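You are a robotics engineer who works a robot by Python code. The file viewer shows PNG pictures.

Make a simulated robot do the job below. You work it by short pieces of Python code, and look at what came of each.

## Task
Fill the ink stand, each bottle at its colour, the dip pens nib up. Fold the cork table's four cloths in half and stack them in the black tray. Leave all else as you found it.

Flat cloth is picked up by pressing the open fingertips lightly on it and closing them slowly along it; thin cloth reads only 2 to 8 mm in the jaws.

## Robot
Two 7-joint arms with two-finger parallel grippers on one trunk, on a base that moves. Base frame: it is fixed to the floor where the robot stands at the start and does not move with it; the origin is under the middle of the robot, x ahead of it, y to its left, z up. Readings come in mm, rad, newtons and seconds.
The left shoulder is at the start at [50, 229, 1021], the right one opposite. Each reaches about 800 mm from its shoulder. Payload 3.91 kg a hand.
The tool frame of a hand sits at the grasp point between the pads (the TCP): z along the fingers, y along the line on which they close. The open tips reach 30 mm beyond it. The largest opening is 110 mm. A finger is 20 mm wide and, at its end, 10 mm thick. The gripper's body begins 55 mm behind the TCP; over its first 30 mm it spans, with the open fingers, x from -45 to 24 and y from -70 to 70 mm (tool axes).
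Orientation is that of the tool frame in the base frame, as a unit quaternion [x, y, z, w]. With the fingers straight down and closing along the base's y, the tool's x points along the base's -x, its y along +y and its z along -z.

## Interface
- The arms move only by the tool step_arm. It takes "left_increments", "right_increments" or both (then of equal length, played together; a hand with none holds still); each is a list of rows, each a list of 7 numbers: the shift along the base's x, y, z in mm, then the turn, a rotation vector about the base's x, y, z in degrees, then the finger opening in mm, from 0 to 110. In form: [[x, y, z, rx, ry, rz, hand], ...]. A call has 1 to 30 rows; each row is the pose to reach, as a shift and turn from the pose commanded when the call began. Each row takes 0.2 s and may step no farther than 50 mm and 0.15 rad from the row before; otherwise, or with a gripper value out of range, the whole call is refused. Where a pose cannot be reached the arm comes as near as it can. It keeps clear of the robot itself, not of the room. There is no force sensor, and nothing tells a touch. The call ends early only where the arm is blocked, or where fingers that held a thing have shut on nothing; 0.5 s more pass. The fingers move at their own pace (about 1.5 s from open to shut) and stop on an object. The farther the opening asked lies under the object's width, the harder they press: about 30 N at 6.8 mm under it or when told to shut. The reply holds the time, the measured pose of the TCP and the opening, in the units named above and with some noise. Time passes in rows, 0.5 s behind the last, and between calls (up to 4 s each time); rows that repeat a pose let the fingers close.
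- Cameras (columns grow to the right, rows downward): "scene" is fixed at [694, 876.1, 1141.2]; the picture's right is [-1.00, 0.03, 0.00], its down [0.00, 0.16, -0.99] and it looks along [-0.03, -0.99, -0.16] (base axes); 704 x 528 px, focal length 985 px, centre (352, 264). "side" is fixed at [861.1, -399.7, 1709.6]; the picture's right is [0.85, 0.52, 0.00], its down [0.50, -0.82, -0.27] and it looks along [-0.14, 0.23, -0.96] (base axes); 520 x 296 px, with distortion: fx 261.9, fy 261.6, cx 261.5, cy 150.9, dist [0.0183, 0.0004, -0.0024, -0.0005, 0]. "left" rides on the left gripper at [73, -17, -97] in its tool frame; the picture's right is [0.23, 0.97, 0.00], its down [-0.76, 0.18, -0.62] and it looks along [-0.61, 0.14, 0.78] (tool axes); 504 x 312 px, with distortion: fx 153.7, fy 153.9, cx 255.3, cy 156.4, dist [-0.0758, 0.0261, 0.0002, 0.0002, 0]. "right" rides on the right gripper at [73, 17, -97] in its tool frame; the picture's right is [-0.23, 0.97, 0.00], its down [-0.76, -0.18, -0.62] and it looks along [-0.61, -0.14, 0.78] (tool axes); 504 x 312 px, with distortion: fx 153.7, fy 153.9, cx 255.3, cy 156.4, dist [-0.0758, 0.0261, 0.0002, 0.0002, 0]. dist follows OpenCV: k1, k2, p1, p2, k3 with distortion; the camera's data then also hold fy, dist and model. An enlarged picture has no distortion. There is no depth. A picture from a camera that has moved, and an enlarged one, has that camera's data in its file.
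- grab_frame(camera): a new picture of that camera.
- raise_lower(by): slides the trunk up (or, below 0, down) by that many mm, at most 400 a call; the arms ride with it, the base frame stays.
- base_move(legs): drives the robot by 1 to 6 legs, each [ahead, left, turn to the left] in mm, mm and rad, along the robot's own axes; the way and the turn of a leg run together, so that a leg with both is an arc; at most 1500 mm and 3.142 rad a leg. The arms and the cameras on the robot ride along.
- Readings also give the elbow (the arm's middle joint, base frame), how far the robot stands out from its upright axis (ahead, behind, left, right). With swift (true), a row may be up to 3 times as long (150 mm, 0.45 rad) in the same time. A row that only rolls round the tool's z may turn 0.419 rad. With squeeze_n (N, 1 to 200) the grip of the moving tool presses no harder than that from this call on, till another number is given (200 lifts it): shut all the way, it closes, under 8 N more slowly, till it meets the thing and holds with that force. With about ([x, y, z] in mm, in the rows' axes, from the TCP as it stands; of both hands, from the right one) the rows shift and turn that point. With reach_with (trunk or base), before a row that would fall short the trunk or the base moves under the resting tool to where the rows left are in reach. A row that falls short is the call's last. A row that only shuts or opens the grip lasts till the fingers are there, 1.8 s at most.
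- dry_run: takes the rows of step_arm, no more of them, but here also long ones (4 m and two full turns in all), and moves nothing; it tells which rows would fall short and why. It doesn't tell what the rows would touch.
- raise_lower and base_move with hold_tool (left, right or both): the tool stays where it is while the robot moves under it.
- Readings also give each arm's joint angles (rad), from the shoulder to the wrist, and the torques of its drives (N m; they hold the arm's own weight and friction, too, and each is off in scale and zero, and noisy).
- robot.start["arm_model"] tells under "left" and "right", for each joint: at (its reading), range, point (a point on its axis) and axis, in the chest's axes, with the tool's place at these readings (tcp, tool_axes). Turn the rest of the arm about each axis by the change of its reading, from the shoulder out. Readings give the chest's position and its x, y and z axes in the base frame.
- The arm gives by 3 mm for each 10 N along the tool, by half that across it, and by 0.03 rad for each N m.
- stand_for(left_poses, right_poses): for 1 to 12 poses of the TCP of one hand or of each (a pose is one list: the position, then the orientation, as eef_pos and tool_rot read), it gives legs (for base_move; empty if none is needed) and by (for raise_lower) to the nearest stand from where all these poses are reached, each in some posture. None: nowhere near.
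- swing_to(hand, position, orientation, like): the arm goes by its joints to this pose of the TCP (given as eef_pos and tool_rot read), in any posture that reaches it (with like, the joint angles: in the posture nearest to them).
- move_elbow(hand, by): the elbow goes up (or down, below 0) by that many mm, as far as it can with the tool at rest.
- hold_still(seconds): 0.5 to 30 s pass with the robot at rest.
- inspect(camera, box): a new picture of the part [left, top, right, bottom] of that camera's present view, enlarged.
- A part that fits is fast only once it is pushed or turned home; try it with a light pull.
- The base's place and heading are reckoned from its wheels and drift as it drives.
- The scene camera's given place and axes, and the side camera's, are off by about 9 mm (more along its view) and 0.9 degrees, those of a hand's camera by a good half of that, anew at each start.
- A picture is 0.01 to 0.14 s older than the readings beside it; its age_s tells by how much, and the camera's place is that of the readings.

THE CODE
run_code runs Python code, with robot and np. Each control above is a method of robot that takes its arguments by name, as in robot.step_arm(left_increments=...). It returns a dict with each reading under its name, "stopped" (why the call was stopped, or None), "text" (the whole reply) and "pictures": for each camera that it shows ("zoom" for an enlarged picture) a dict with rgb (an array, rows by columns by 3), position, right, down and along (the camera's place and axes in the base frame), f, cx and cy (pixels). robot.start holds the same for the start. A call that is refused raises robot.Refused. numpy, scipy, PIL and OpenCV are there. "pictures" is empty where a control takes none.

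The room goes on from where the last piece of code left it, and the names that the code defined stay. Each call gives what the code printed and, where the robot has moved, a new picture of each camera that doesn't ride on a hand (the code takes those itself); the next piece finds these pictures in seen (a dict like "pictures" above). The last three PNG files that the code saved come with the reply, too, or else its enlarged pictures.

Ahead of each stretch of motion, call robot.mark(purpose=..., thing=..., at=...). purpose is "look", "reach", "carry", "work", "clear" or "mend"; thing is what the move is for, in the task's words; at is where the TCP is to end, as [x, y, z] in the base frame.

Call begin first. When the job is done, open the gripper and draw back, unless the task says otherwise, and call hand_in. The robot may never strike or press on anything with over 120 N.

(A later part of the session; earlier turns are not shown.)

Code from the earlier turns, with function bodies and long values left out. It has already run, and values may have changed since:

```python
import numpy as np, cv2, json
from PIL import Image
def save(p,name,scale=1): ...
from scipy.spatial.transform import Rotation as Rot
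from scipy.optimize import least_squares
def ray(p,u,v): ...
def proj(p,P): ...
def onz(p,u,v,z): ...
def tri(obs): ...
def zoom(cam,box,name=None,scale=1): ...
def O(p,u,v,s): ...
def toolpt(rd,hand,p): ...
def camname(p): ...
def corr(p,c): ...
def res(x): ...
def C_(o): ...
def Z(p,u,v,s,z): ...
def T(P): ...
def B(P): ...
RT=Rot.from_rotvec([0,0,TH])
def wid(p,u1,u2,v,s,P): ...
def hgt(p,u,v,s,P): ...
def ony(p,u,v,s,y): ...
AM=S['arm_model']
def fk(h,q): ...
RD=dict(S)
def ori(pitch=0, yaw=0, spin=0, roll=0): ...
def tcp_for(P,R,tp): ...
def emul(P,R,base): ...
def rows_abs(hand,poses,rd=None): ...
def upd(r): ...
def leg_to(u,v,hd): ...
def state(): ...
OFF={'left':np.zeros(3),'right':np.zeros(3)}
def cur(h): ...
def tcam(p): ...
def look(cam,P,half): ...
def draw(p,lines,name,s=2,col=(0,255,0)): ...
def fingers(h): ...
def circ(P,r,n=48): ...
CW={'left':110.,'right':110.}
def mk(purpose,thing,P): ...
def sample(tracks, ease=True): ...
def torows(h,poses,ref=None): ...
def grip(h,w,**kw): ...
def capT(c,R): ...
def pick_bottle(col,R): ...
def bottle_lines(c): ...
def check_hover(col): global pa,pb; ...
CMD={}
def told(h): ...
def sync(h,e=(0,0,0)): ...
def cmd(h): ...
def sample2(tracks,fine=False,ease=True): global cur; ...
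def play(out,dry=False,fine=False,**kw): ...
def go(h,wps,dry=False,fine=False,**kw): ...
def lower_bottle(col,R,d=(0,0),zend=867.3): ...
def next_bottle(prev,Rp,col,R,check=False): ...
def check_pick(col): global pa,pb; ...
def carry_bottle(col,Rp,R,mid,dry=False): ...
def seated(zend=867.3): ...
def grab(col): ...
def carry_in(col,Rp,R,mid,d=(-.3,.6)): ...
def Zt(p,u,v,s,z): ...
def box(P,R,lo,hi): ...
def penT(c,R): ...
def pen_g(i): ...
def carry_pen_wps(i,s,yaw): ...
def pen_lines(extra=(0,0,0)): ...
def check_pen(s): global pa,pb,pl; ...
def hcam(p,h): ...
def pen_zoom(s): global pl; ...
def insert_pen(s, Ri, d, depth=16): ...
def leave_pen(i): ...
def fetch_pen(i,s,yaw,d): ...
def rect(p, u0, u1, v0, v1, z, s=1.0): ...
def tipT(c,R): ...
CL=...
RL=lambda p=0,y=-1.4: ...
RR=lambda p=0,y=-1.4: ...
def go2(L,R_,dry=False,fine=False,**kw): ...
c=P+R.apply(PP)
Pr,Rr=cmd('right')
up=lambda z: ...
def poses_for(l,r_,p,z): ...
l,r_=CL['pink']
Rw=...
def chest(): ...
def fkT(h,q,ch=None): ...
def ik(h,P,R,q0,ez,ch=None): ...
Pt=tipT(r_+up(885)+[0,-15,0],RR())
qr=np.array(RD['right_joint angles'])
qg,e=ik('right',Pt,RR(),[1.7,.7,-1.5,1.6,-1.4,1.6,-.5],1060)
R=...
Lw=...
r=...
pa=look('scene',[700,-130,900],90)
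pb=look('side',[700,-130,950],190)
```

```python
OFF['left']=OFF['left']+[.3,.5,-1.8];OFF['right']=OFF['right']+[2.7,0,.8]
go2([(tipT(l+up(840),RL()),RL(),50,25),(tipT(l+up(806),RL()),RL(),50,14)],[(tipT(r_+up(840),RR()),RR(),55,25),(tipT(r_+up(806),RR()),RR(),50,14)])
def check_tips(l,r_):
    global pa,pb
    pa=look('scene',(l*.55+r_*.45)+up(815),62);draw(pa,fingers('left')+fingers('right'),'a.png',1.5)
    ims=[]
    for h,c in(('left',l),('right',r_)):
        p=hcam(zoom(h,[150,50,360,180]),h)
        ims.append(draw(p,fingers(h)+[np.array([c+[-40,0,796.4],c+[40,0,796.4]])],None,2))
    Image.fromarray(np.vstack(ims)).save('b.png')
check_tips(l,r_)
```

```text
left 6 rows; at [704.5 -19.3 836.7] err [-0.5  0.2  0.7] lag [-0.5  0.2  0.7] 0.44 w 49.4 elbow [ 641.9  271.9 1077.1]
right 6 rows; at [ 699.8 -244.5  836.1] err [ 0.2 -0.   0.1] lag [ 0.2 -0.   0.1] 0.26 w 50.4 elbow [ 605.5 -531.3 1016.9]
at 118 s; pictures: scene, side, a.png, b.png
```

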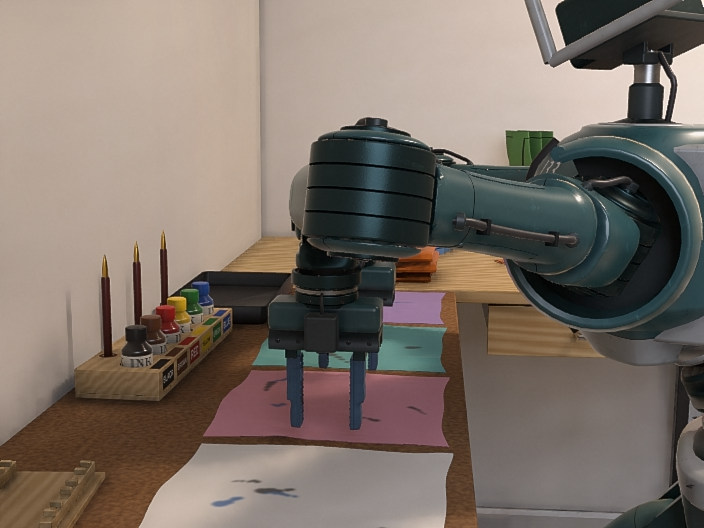

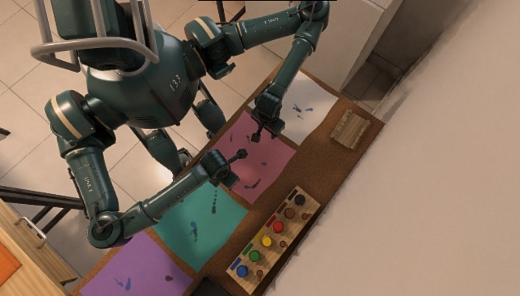

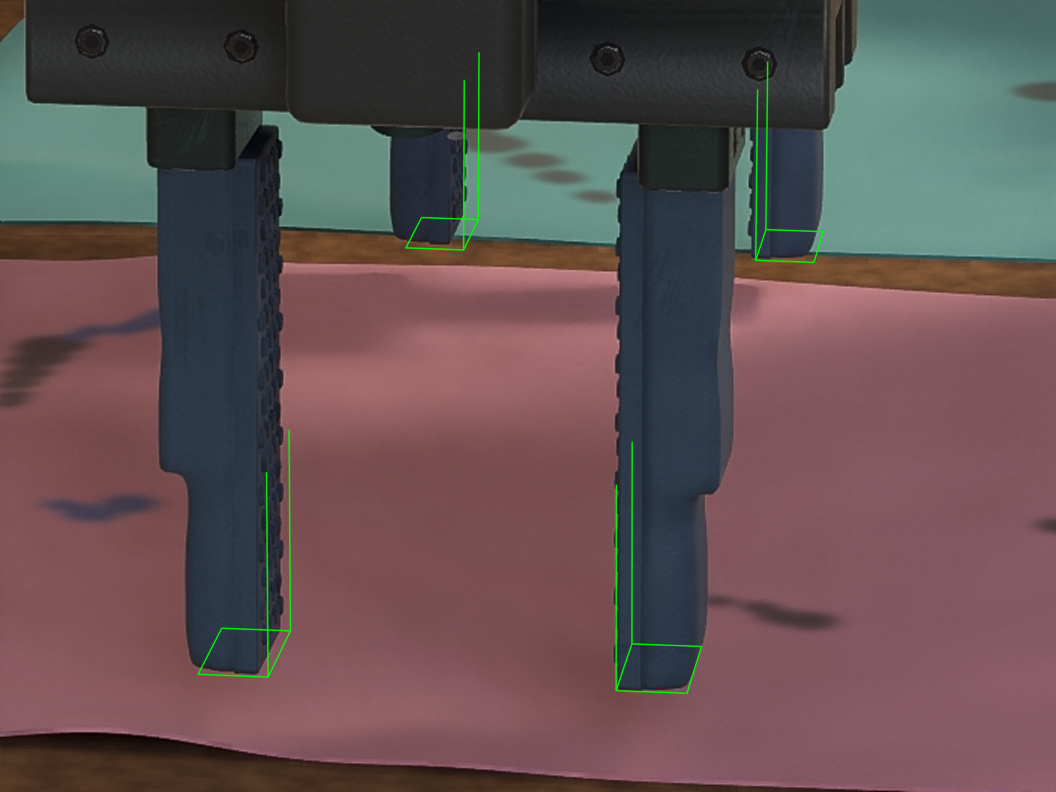

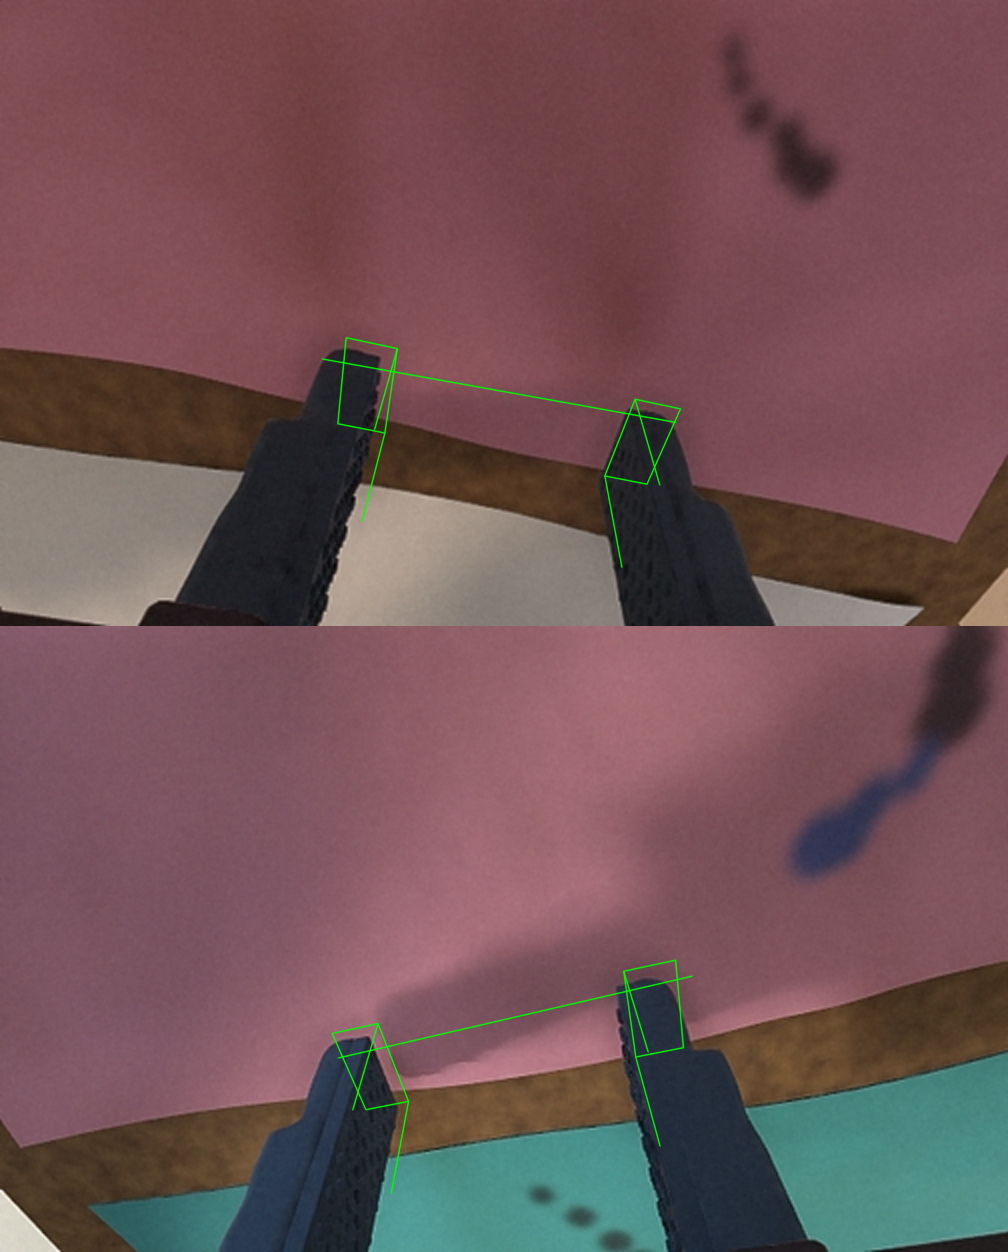

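```python
OFF['left']=OFF['left']+[.5,0,.3];OFF['right']=OFF['right']+[1.1,0,.6]
print(RD['left_joint torques'],RD['right_joint torques'])
go2([(tipT(l+up(793.7),RL()),RL(),50,4.5)],[(tipT(r_+up(793.7),RR()),RR(),50,4.5)])
print(RD['left_joint torques'],RD['right_joint torques'])
check_tips(l,r_)
```

```text
[11.03, -3.94, 6.91, -0.34, -0.06, 0.09, 0.03] [12.89, 1.11, 5.83, 0.07, -0.13, -0.12, -0.16]
left 4 rows; at [705.2 -19.1 826.5] err [0.2 0.4 2.8] lag [0.2 0.4 2.8] 0.36 w 49.4 elbow [ 644.   270.8 1074.3]
right 4 rows; at [ 700.4 -244.9  827.5] err [ 0.8 -0.4  3.8] lag [ 0.8 -0.4  3.8] 0.43 w 50.2 elbow [ 605.5 -532.3 1012. ]
[8.19, -4.72, 5.5, -0.12, -0.1, -0.1, 0.07] [9.71, -0.21, 3.58, 0.22, 0.28, 0.02, -0.2]
at 119 s; pictures: scene, side, a.png, b.png
```

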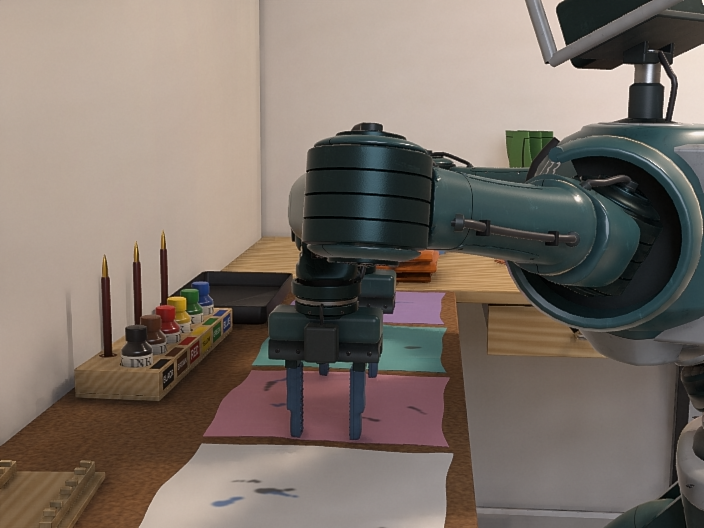

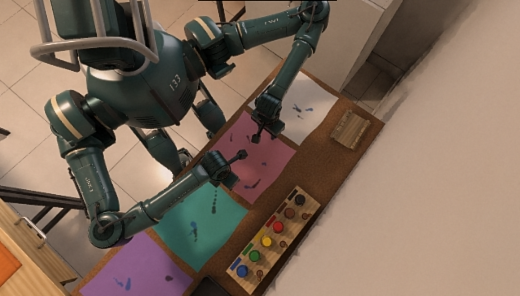

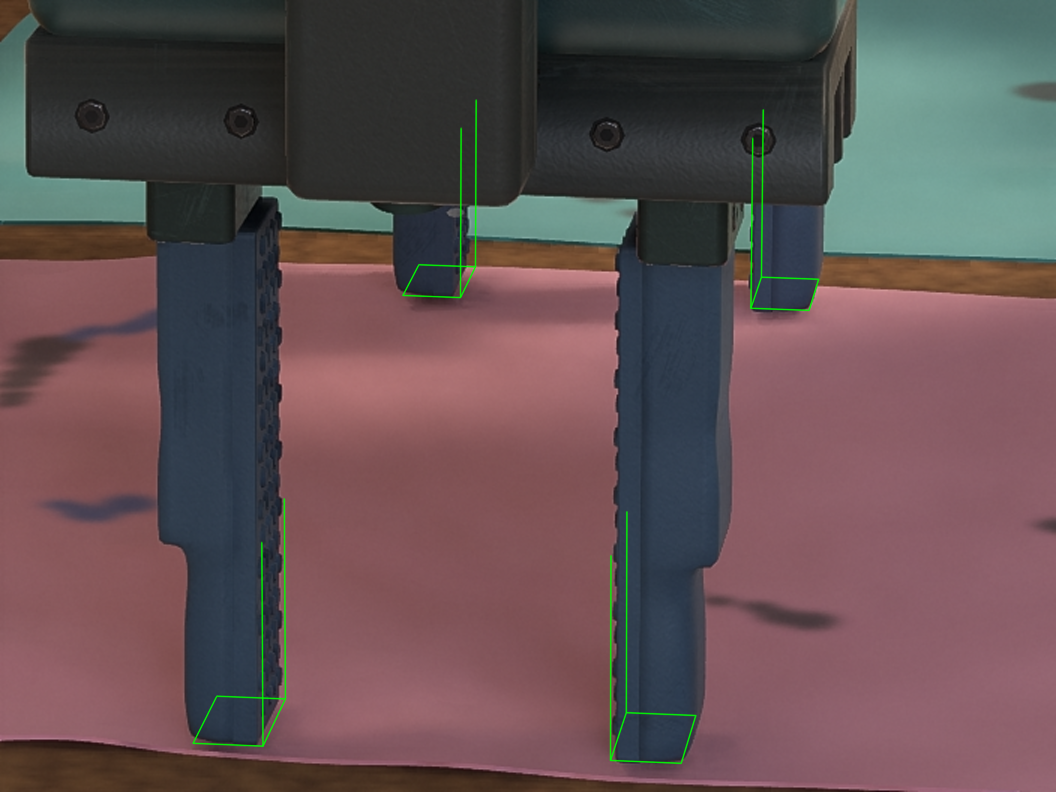

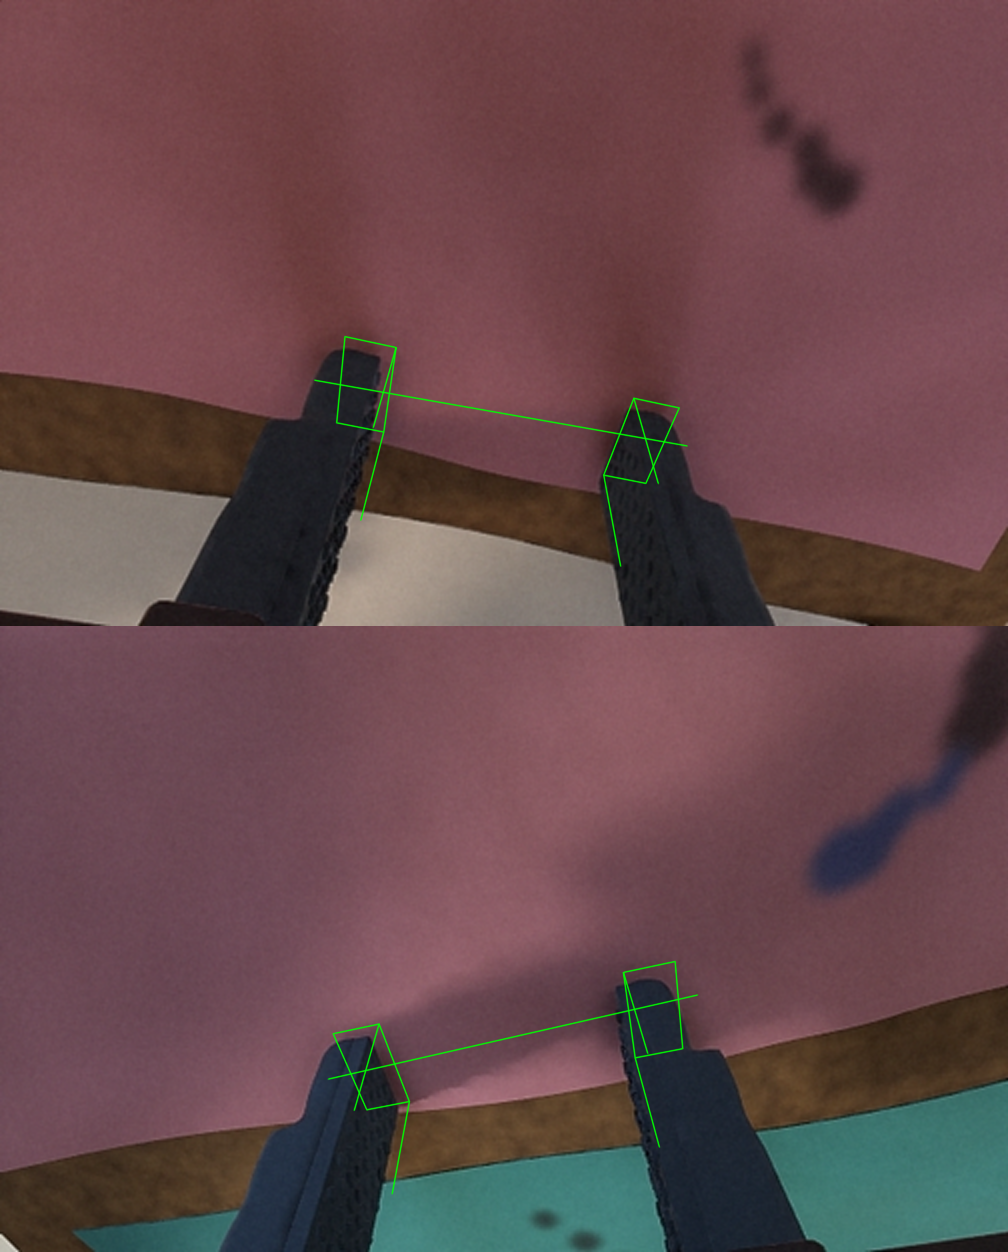

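```python
def pinch(w0=50):
    ws=list(range(w0-4,13,-4))+[0]
    rows=[[0,0,0,0,0,0,float(w)] for w in ws]
    r=upd(robot.step_arm(left_increments=rows,right_increments=rows,squeeze_n=30));CW['left']=CW['right']=0
    print('widths',RD['left_width'],RD['right_width'],'lag',told('left')[0]-CMD['left'][0],told('right')[0]-CMD['right'][0],RD['t'])
mk('work','pink cloth',tipT(l+up(794),RL()))
pinch()
check_tips(l,r_)
pc=look('scene',(l+r_)/2+up(810),105);save(pc,'c.png',1.5)
```

```text
STOPPED stopped in row 4 (right hand): the held thing left the tool; the commanded pose is now the measured one
widths 32.8 33.0 lag [-0.   0.2  3.2] [-0.4  0.4  3.9] 121.3
at 121 s; pictures: scene, side, a.png, b.png, c.png
```

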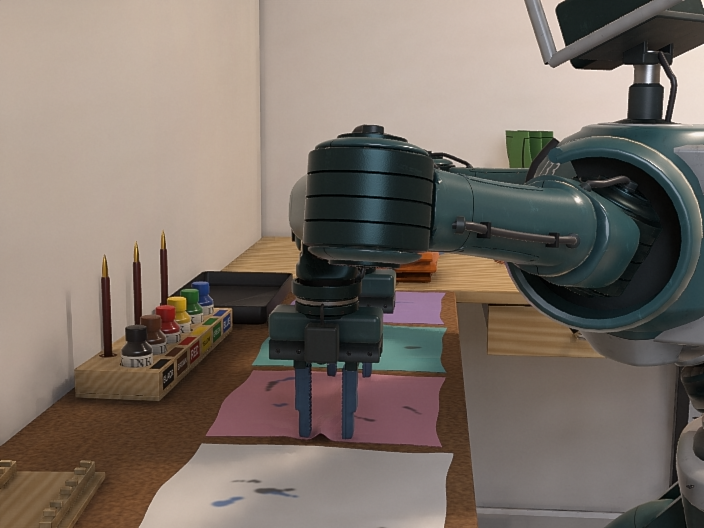

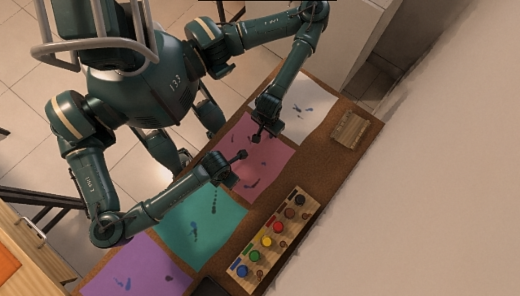

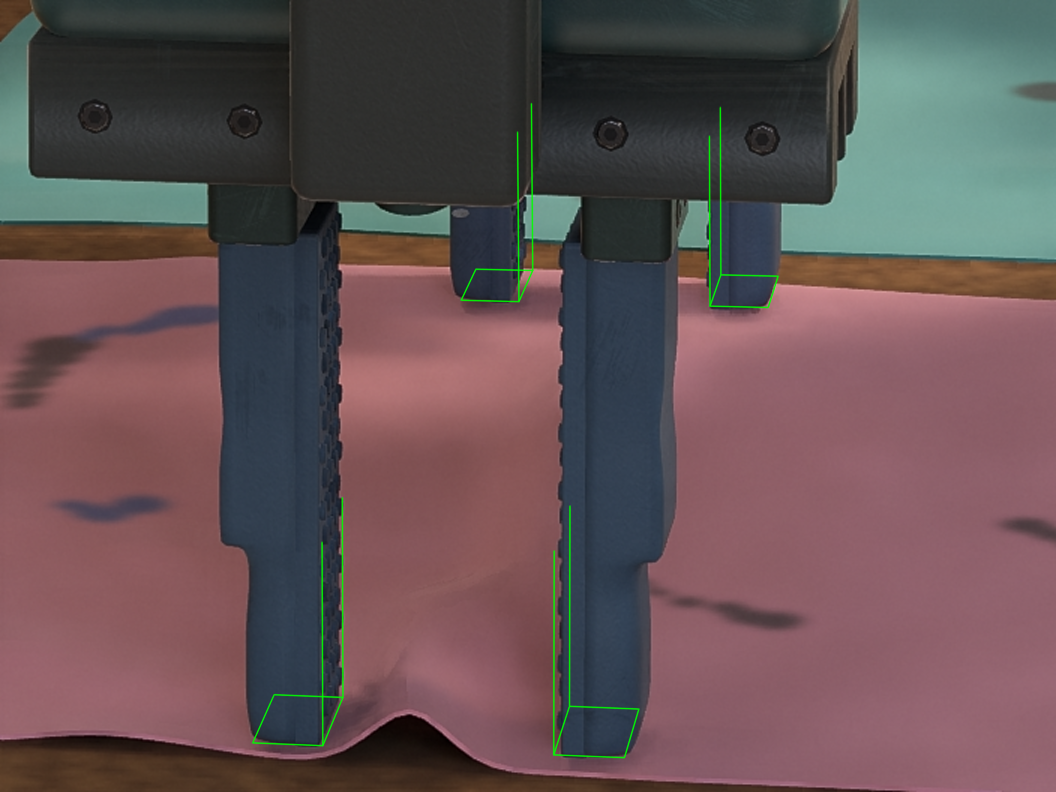

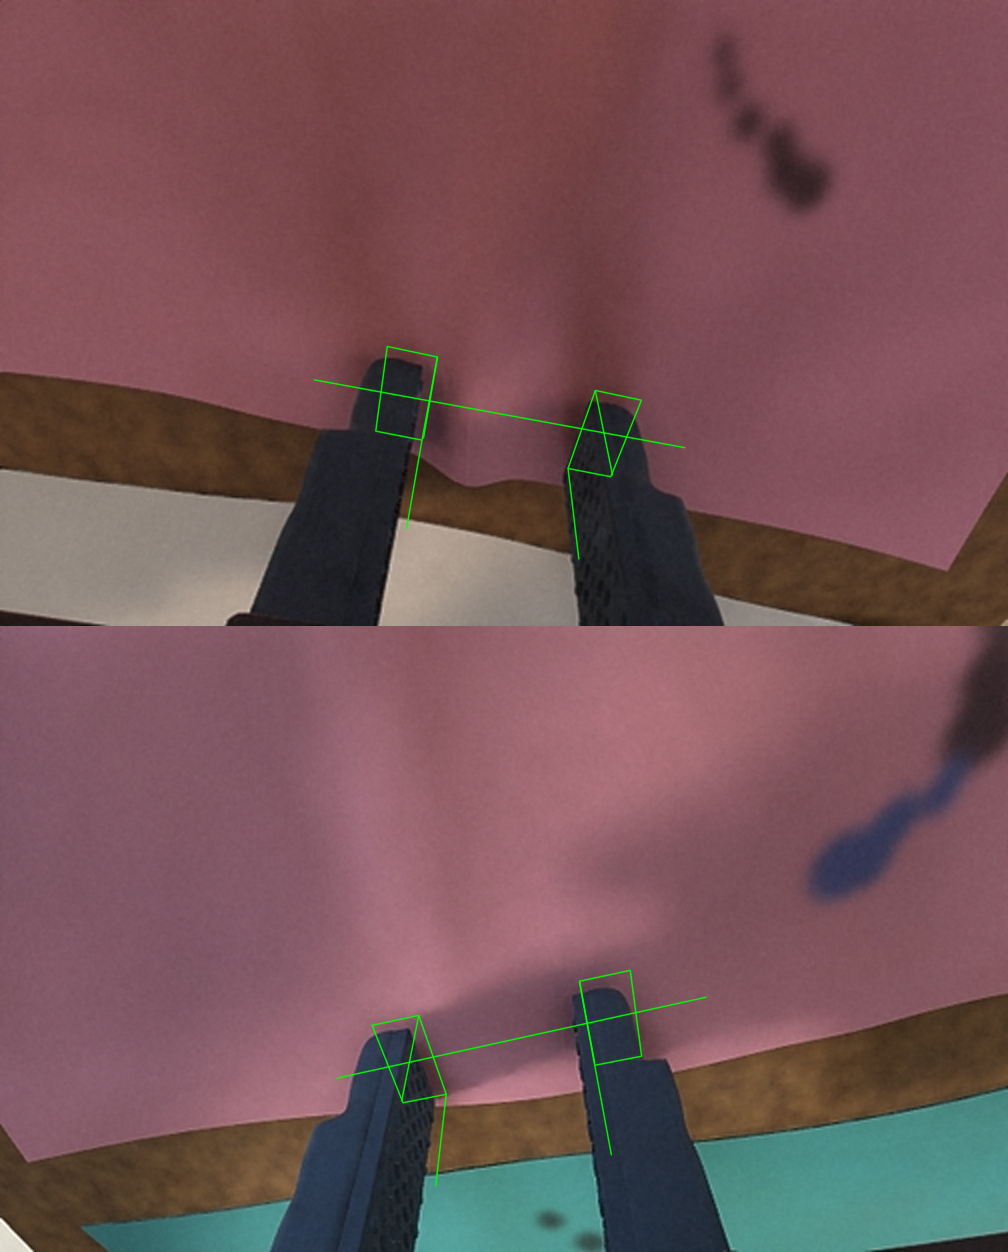

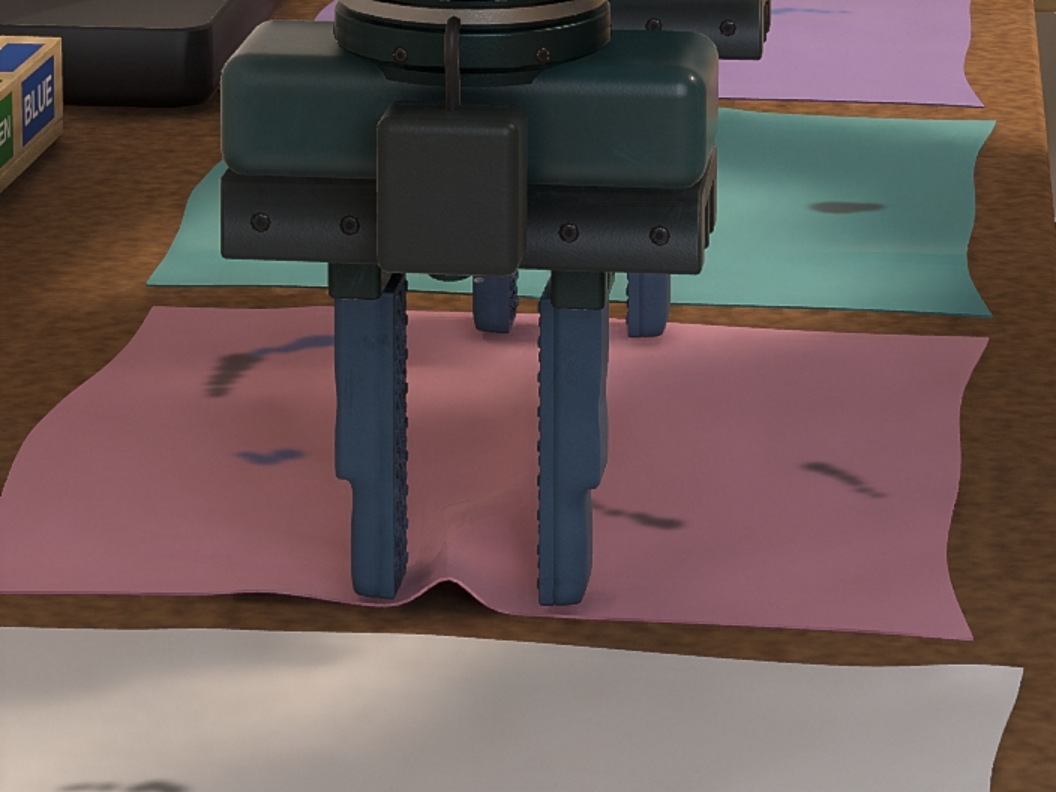

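```python
print(r['text'] if False else '',RD['left_joint torques'],RD['right_joint torques'])
sync('left');sync('right');CW['left']=CW['right']=33
pa=look('scene',r_+up(800),30);save(pa,'a.png',1.5)
pb=look('side',(l+r_)/2+up(796),190);im=rect(pb,540,880,-300,40,796.4,2.5);Image.fromarray(im).save('b.png')
p=zoom('right',[190,70,320,150]);save(p,'c.png',2)
```

```text
[10.04, -3.44, 6.31, -0.12, -0.18, -0.05, 0.08] [12.94, 0.4, 5.92, 0.18, -0.19, -0.17, -0.1]
at 121 s; pictures: a.png, b.png, c.png
```

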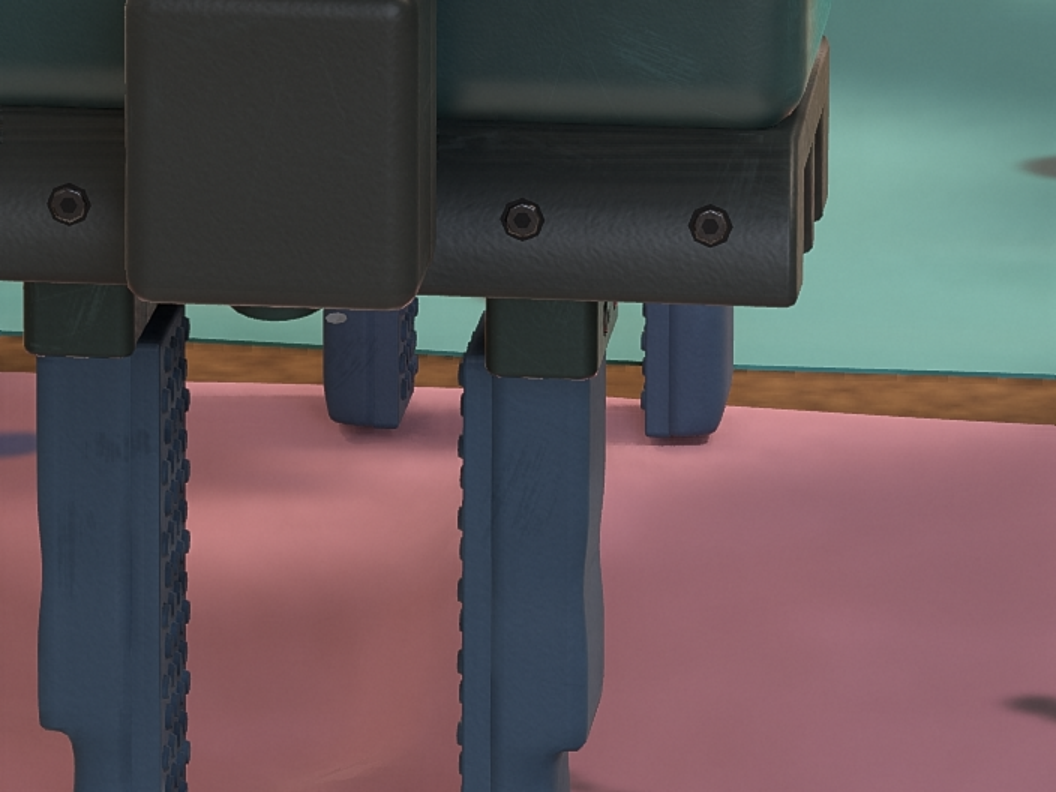

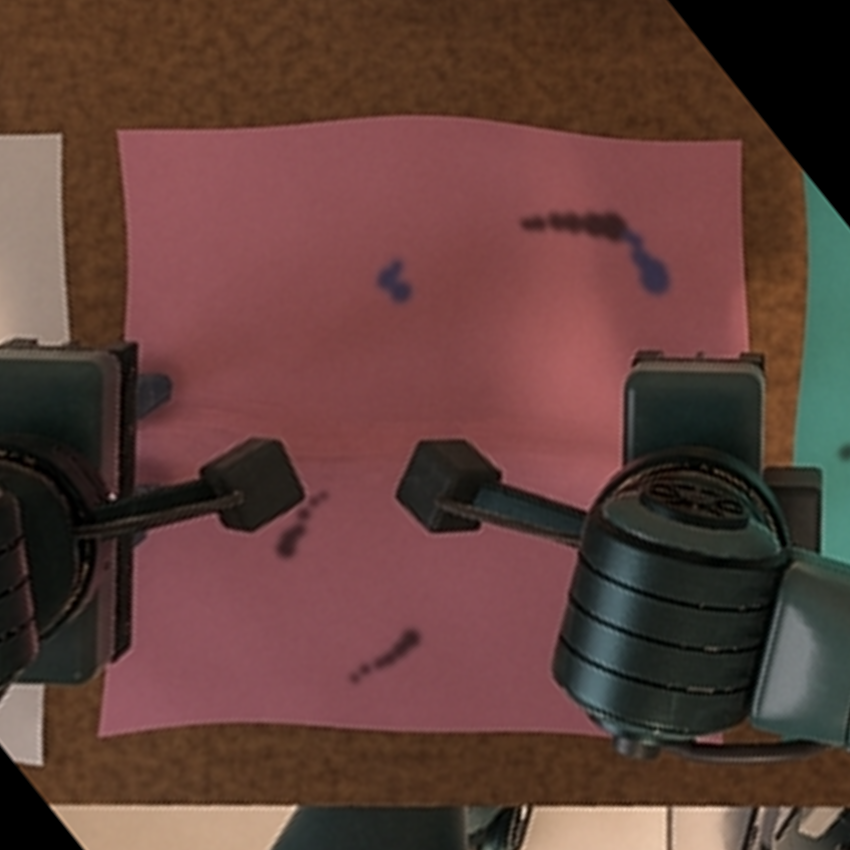

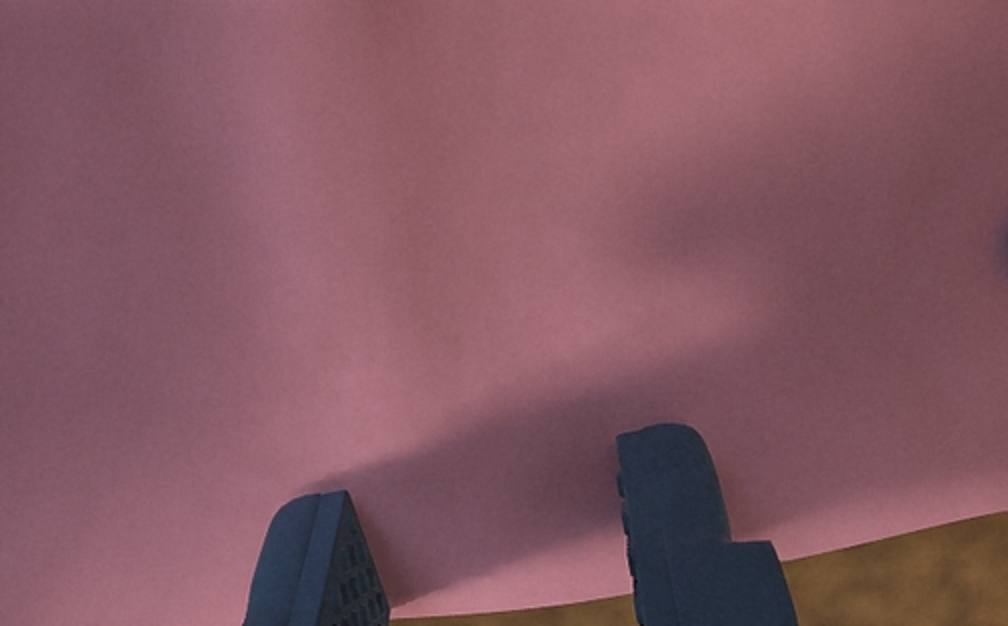

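```python
def rowsraw(d,**kw):
    # d: {hand:[(shift in table frame,width),...]}
    a={h+'_increments':[[float(x) for x in np.r_[B(np.array(s,float)),0,0,0,w]] for s,w in v] for h,v in d.items()}
    r=upd(robot.step_arm(**a,**kw))
    for h,v in d.items():
        if r['stopped']: sync(h);CW[h]=RD[h+'_width']
        else: CMD[h]=(CMD[h][0]+np.array(v[-1][0],float),CMD[h][1]);CW[h]=v[-1][1]
    print('t',RD['t'],'widths',RD['left_width'],RD['right_width'],'lag',told('left')[0]-CMD['left'][0],told('right')[0]-CMD['right'][0])
    return r
mk('mend','pink cloth',tipT(l+up(795),RL()))
dl=[0,0,-2.2];dr=[0,0,5]
rowsraw({'left':[(dl,33),(dl,33),(dl,28),(dl,23),(dl,18),(dl,13),(dl,0)],'right':[(dr,33),(dr,50),(dr,50),(dr,50),(dr,50),(dr,50),(dr,50)]},squeeze_n=30)
pa=look('scene',(l*.55+r_*.45)+up(815),62);save(pa,'a.png',1.5)
pb=look('side',(l+r_)/2+up(796),190);im=rect(pb,540,880,-300,40,796.4,2.5);Image.fromarray(im).save('b.png')
p=zoom('right',[150,50,360,180]);save(p,'c.png',2)
```

```text
t 123.7 widths 1.8 49.9 lag [ 0.9 -0.7  2. ] [-0.3 -0.2 -0.4]
at 124 s; pictures: scene, side, a.png, b.png, c.png
```

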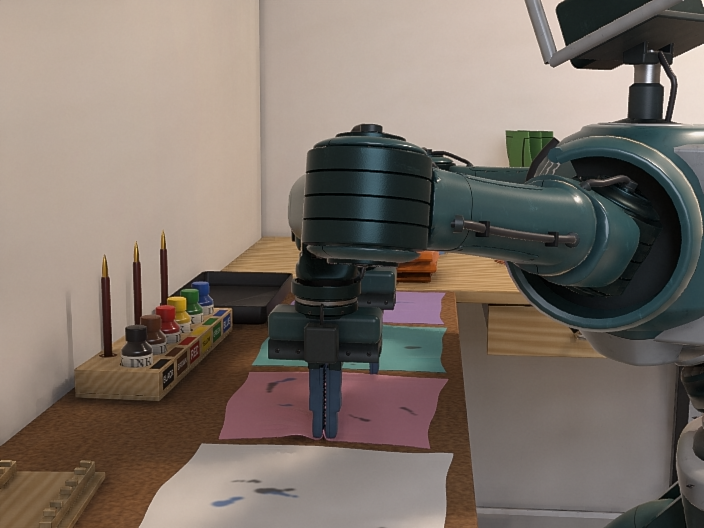

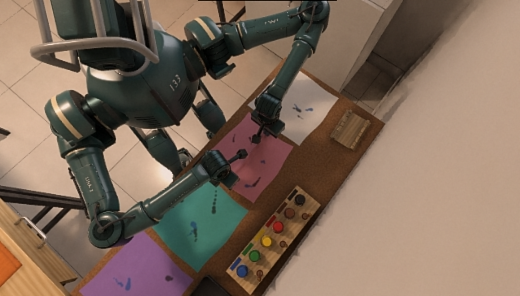

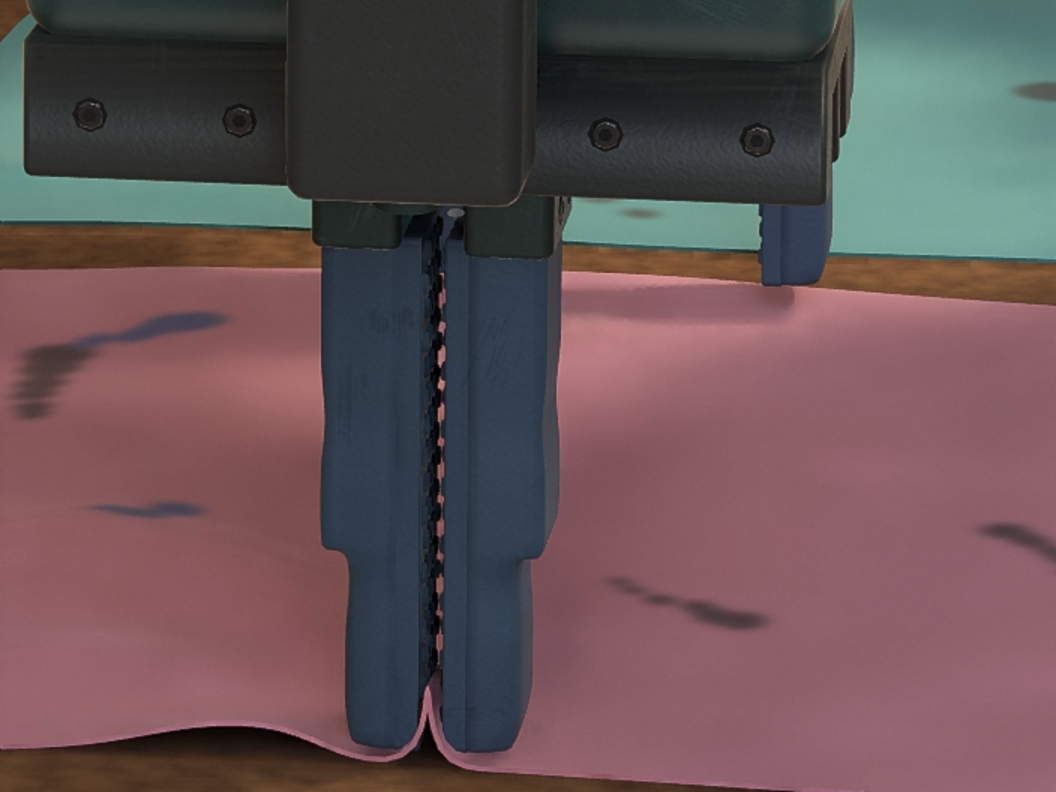

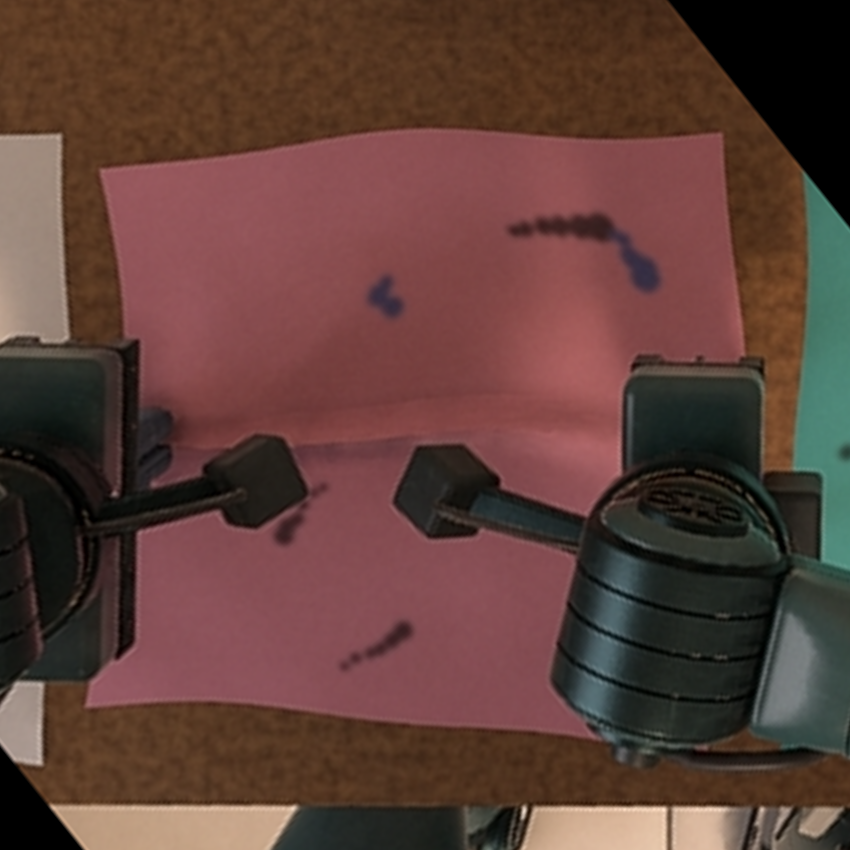

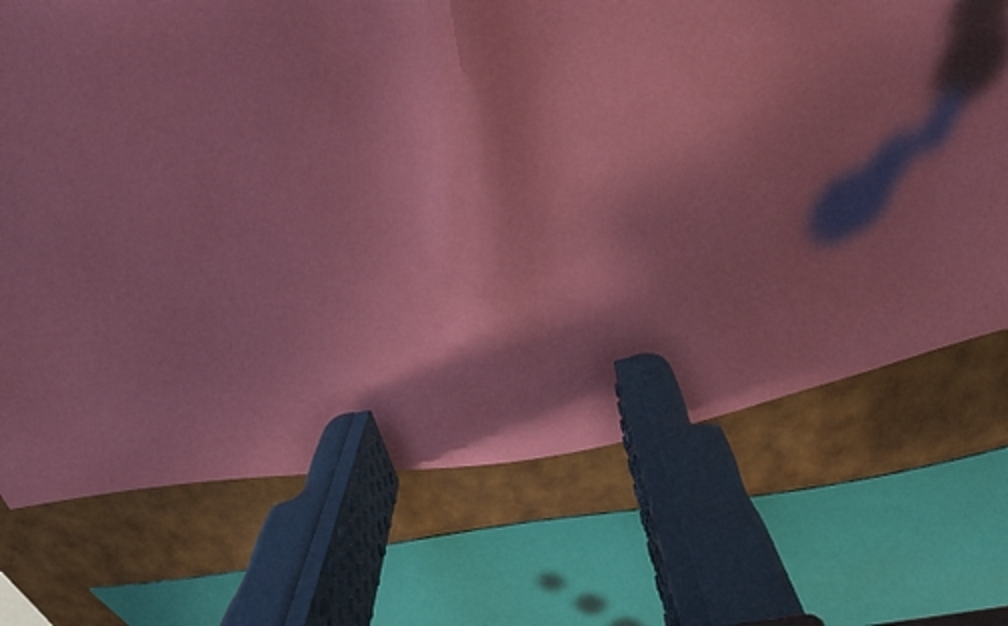

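```python
P,R=cmd('right');tgt=tipT(np.array([704.,-232,795.0]),RR());d=tgt-P
d1=d*[1,1,0]
mk('mend','pink cloth',tgt)
rowsraw({'right':[(d1*.6,50),(d1+[0,0,-1],50),(d,50),(d,50)]+[(d,w) for w in(45,40,35,30,25,20,14,0)]},squeeze_n=30)
pa=look('scene',(l*.55+r_*.45)+up(815),62);save(pa,'a.png',1.5)
pb=look('side',(l+r_)/2+up(796),190);im=rect(pb,540,880,-300,40,796.4,2.5);Image.fromarray(im).save('b.png')
p=zoom('right',[150,50,360,180]);save(p,'c.png',2)
```

```text
t 128.3 widths 1.8 8.3 lag [ 0.8 -0.7  2. ] [-0.7  0.5  2.4]
at 128 s; pictures: scene, side, a.png, b.png, c.png
```

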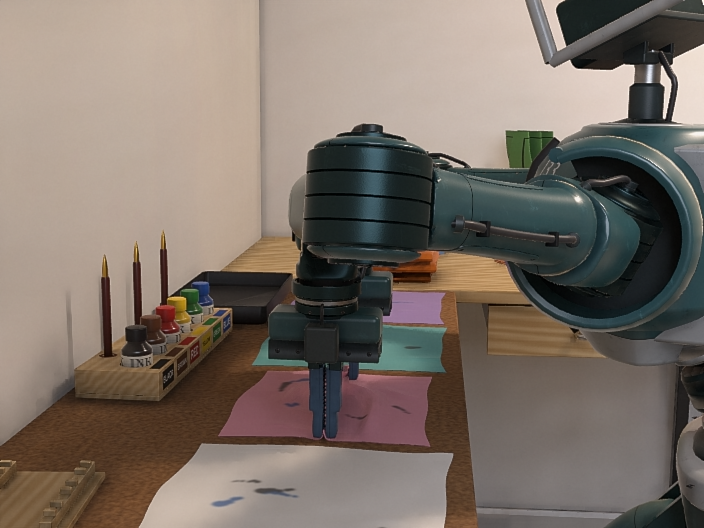

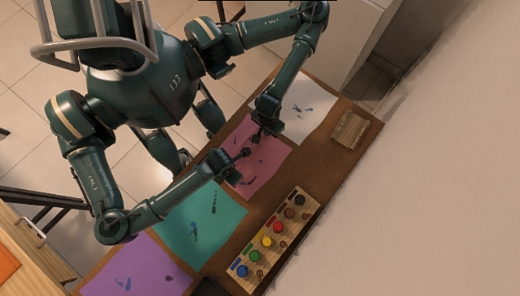

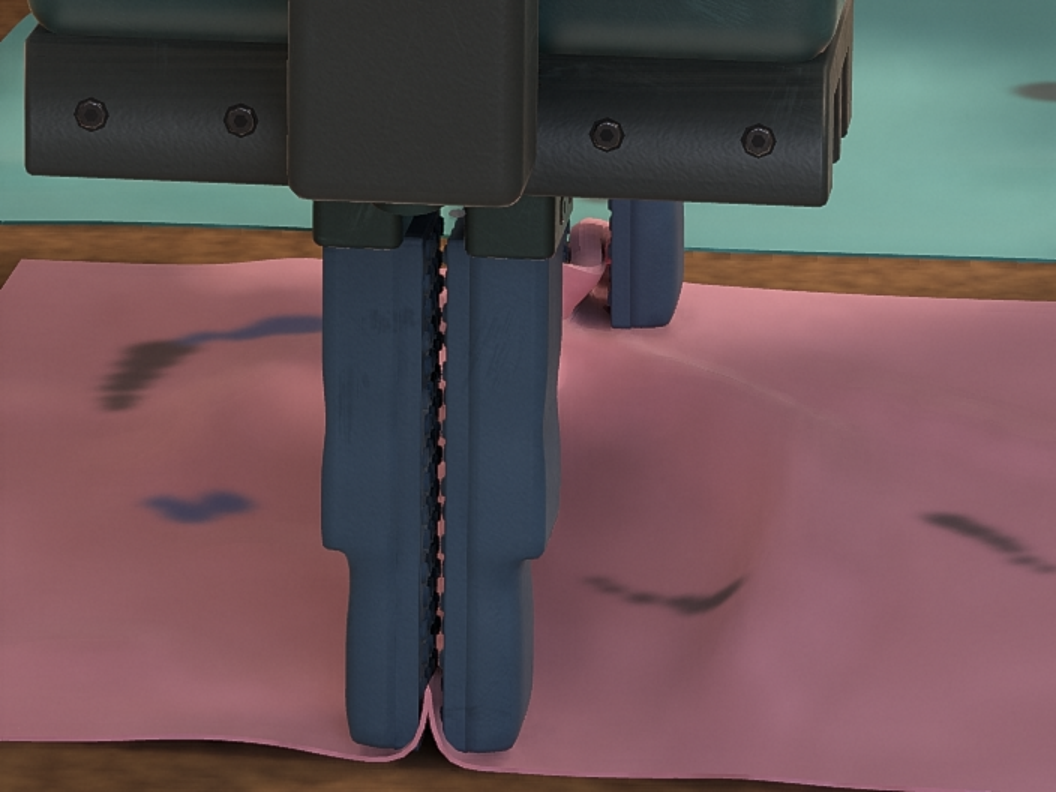

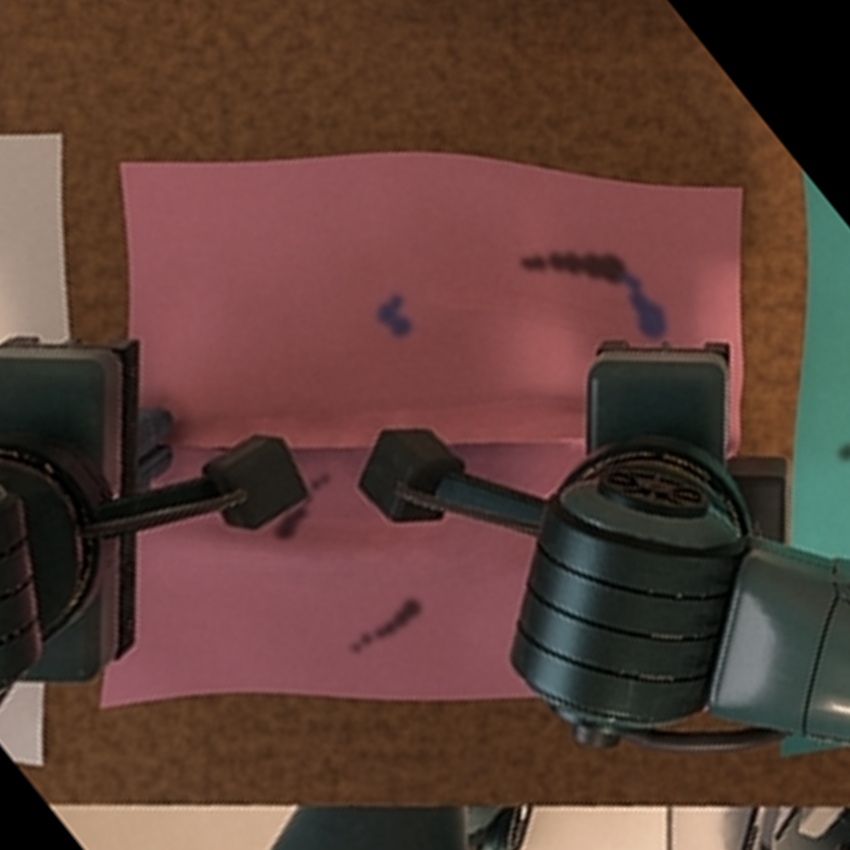

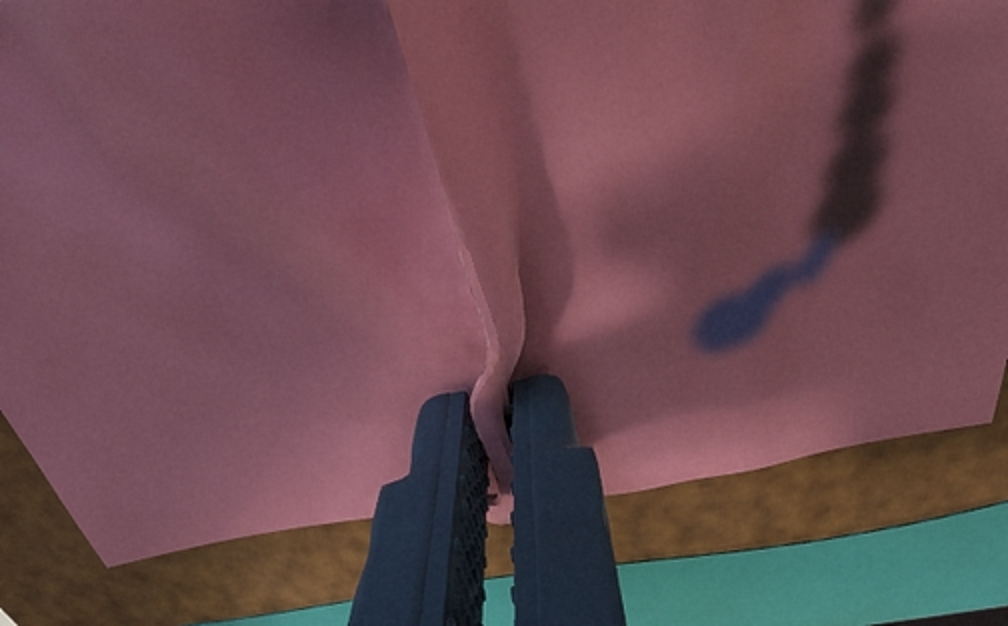

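```python
Pl,Rl=cmd('left');Pr,Rr=cmd('right')
mk('work','pink cloth',Pl+up(165))
go2([(Pl+up(25),Rl,0,10),(Pl+up(165),Rl,0,22)],[(Pr+up(25),Rr,0,10),(Pr+up(165),Rr,0,22)])
pa=look('scene',[702,-100,890],105);save(pa,'a.png',1.5)
pb=look('side',[702,-130,880],190);save(pb,'b.png',2)
ims=[robot.grab_frame(camera=h)['pictures'][h]['rgb'] for h in('left','right')];save(np.vstack(ims),'c.png',1.6)
```

```text
left 10 rows; at [704.3 -19.5 988.3] err [-0.7 -0.3 -1.4] lag [-0.7 -0.3 -1.4] 0.27 w 1.8 elbow [ 627.2  267.  1124.8]
right 10 rows; at [ 703.4 -231.7  989.2] err [-0.6  0.3 -0.8] lag [-0.6  0.3 -0.8] 0.23 w 7.8 elbow [ 596.9 -508.1 1124.1]
at 132 s; pictures: scene, side, a.png, b.png, c.png
```

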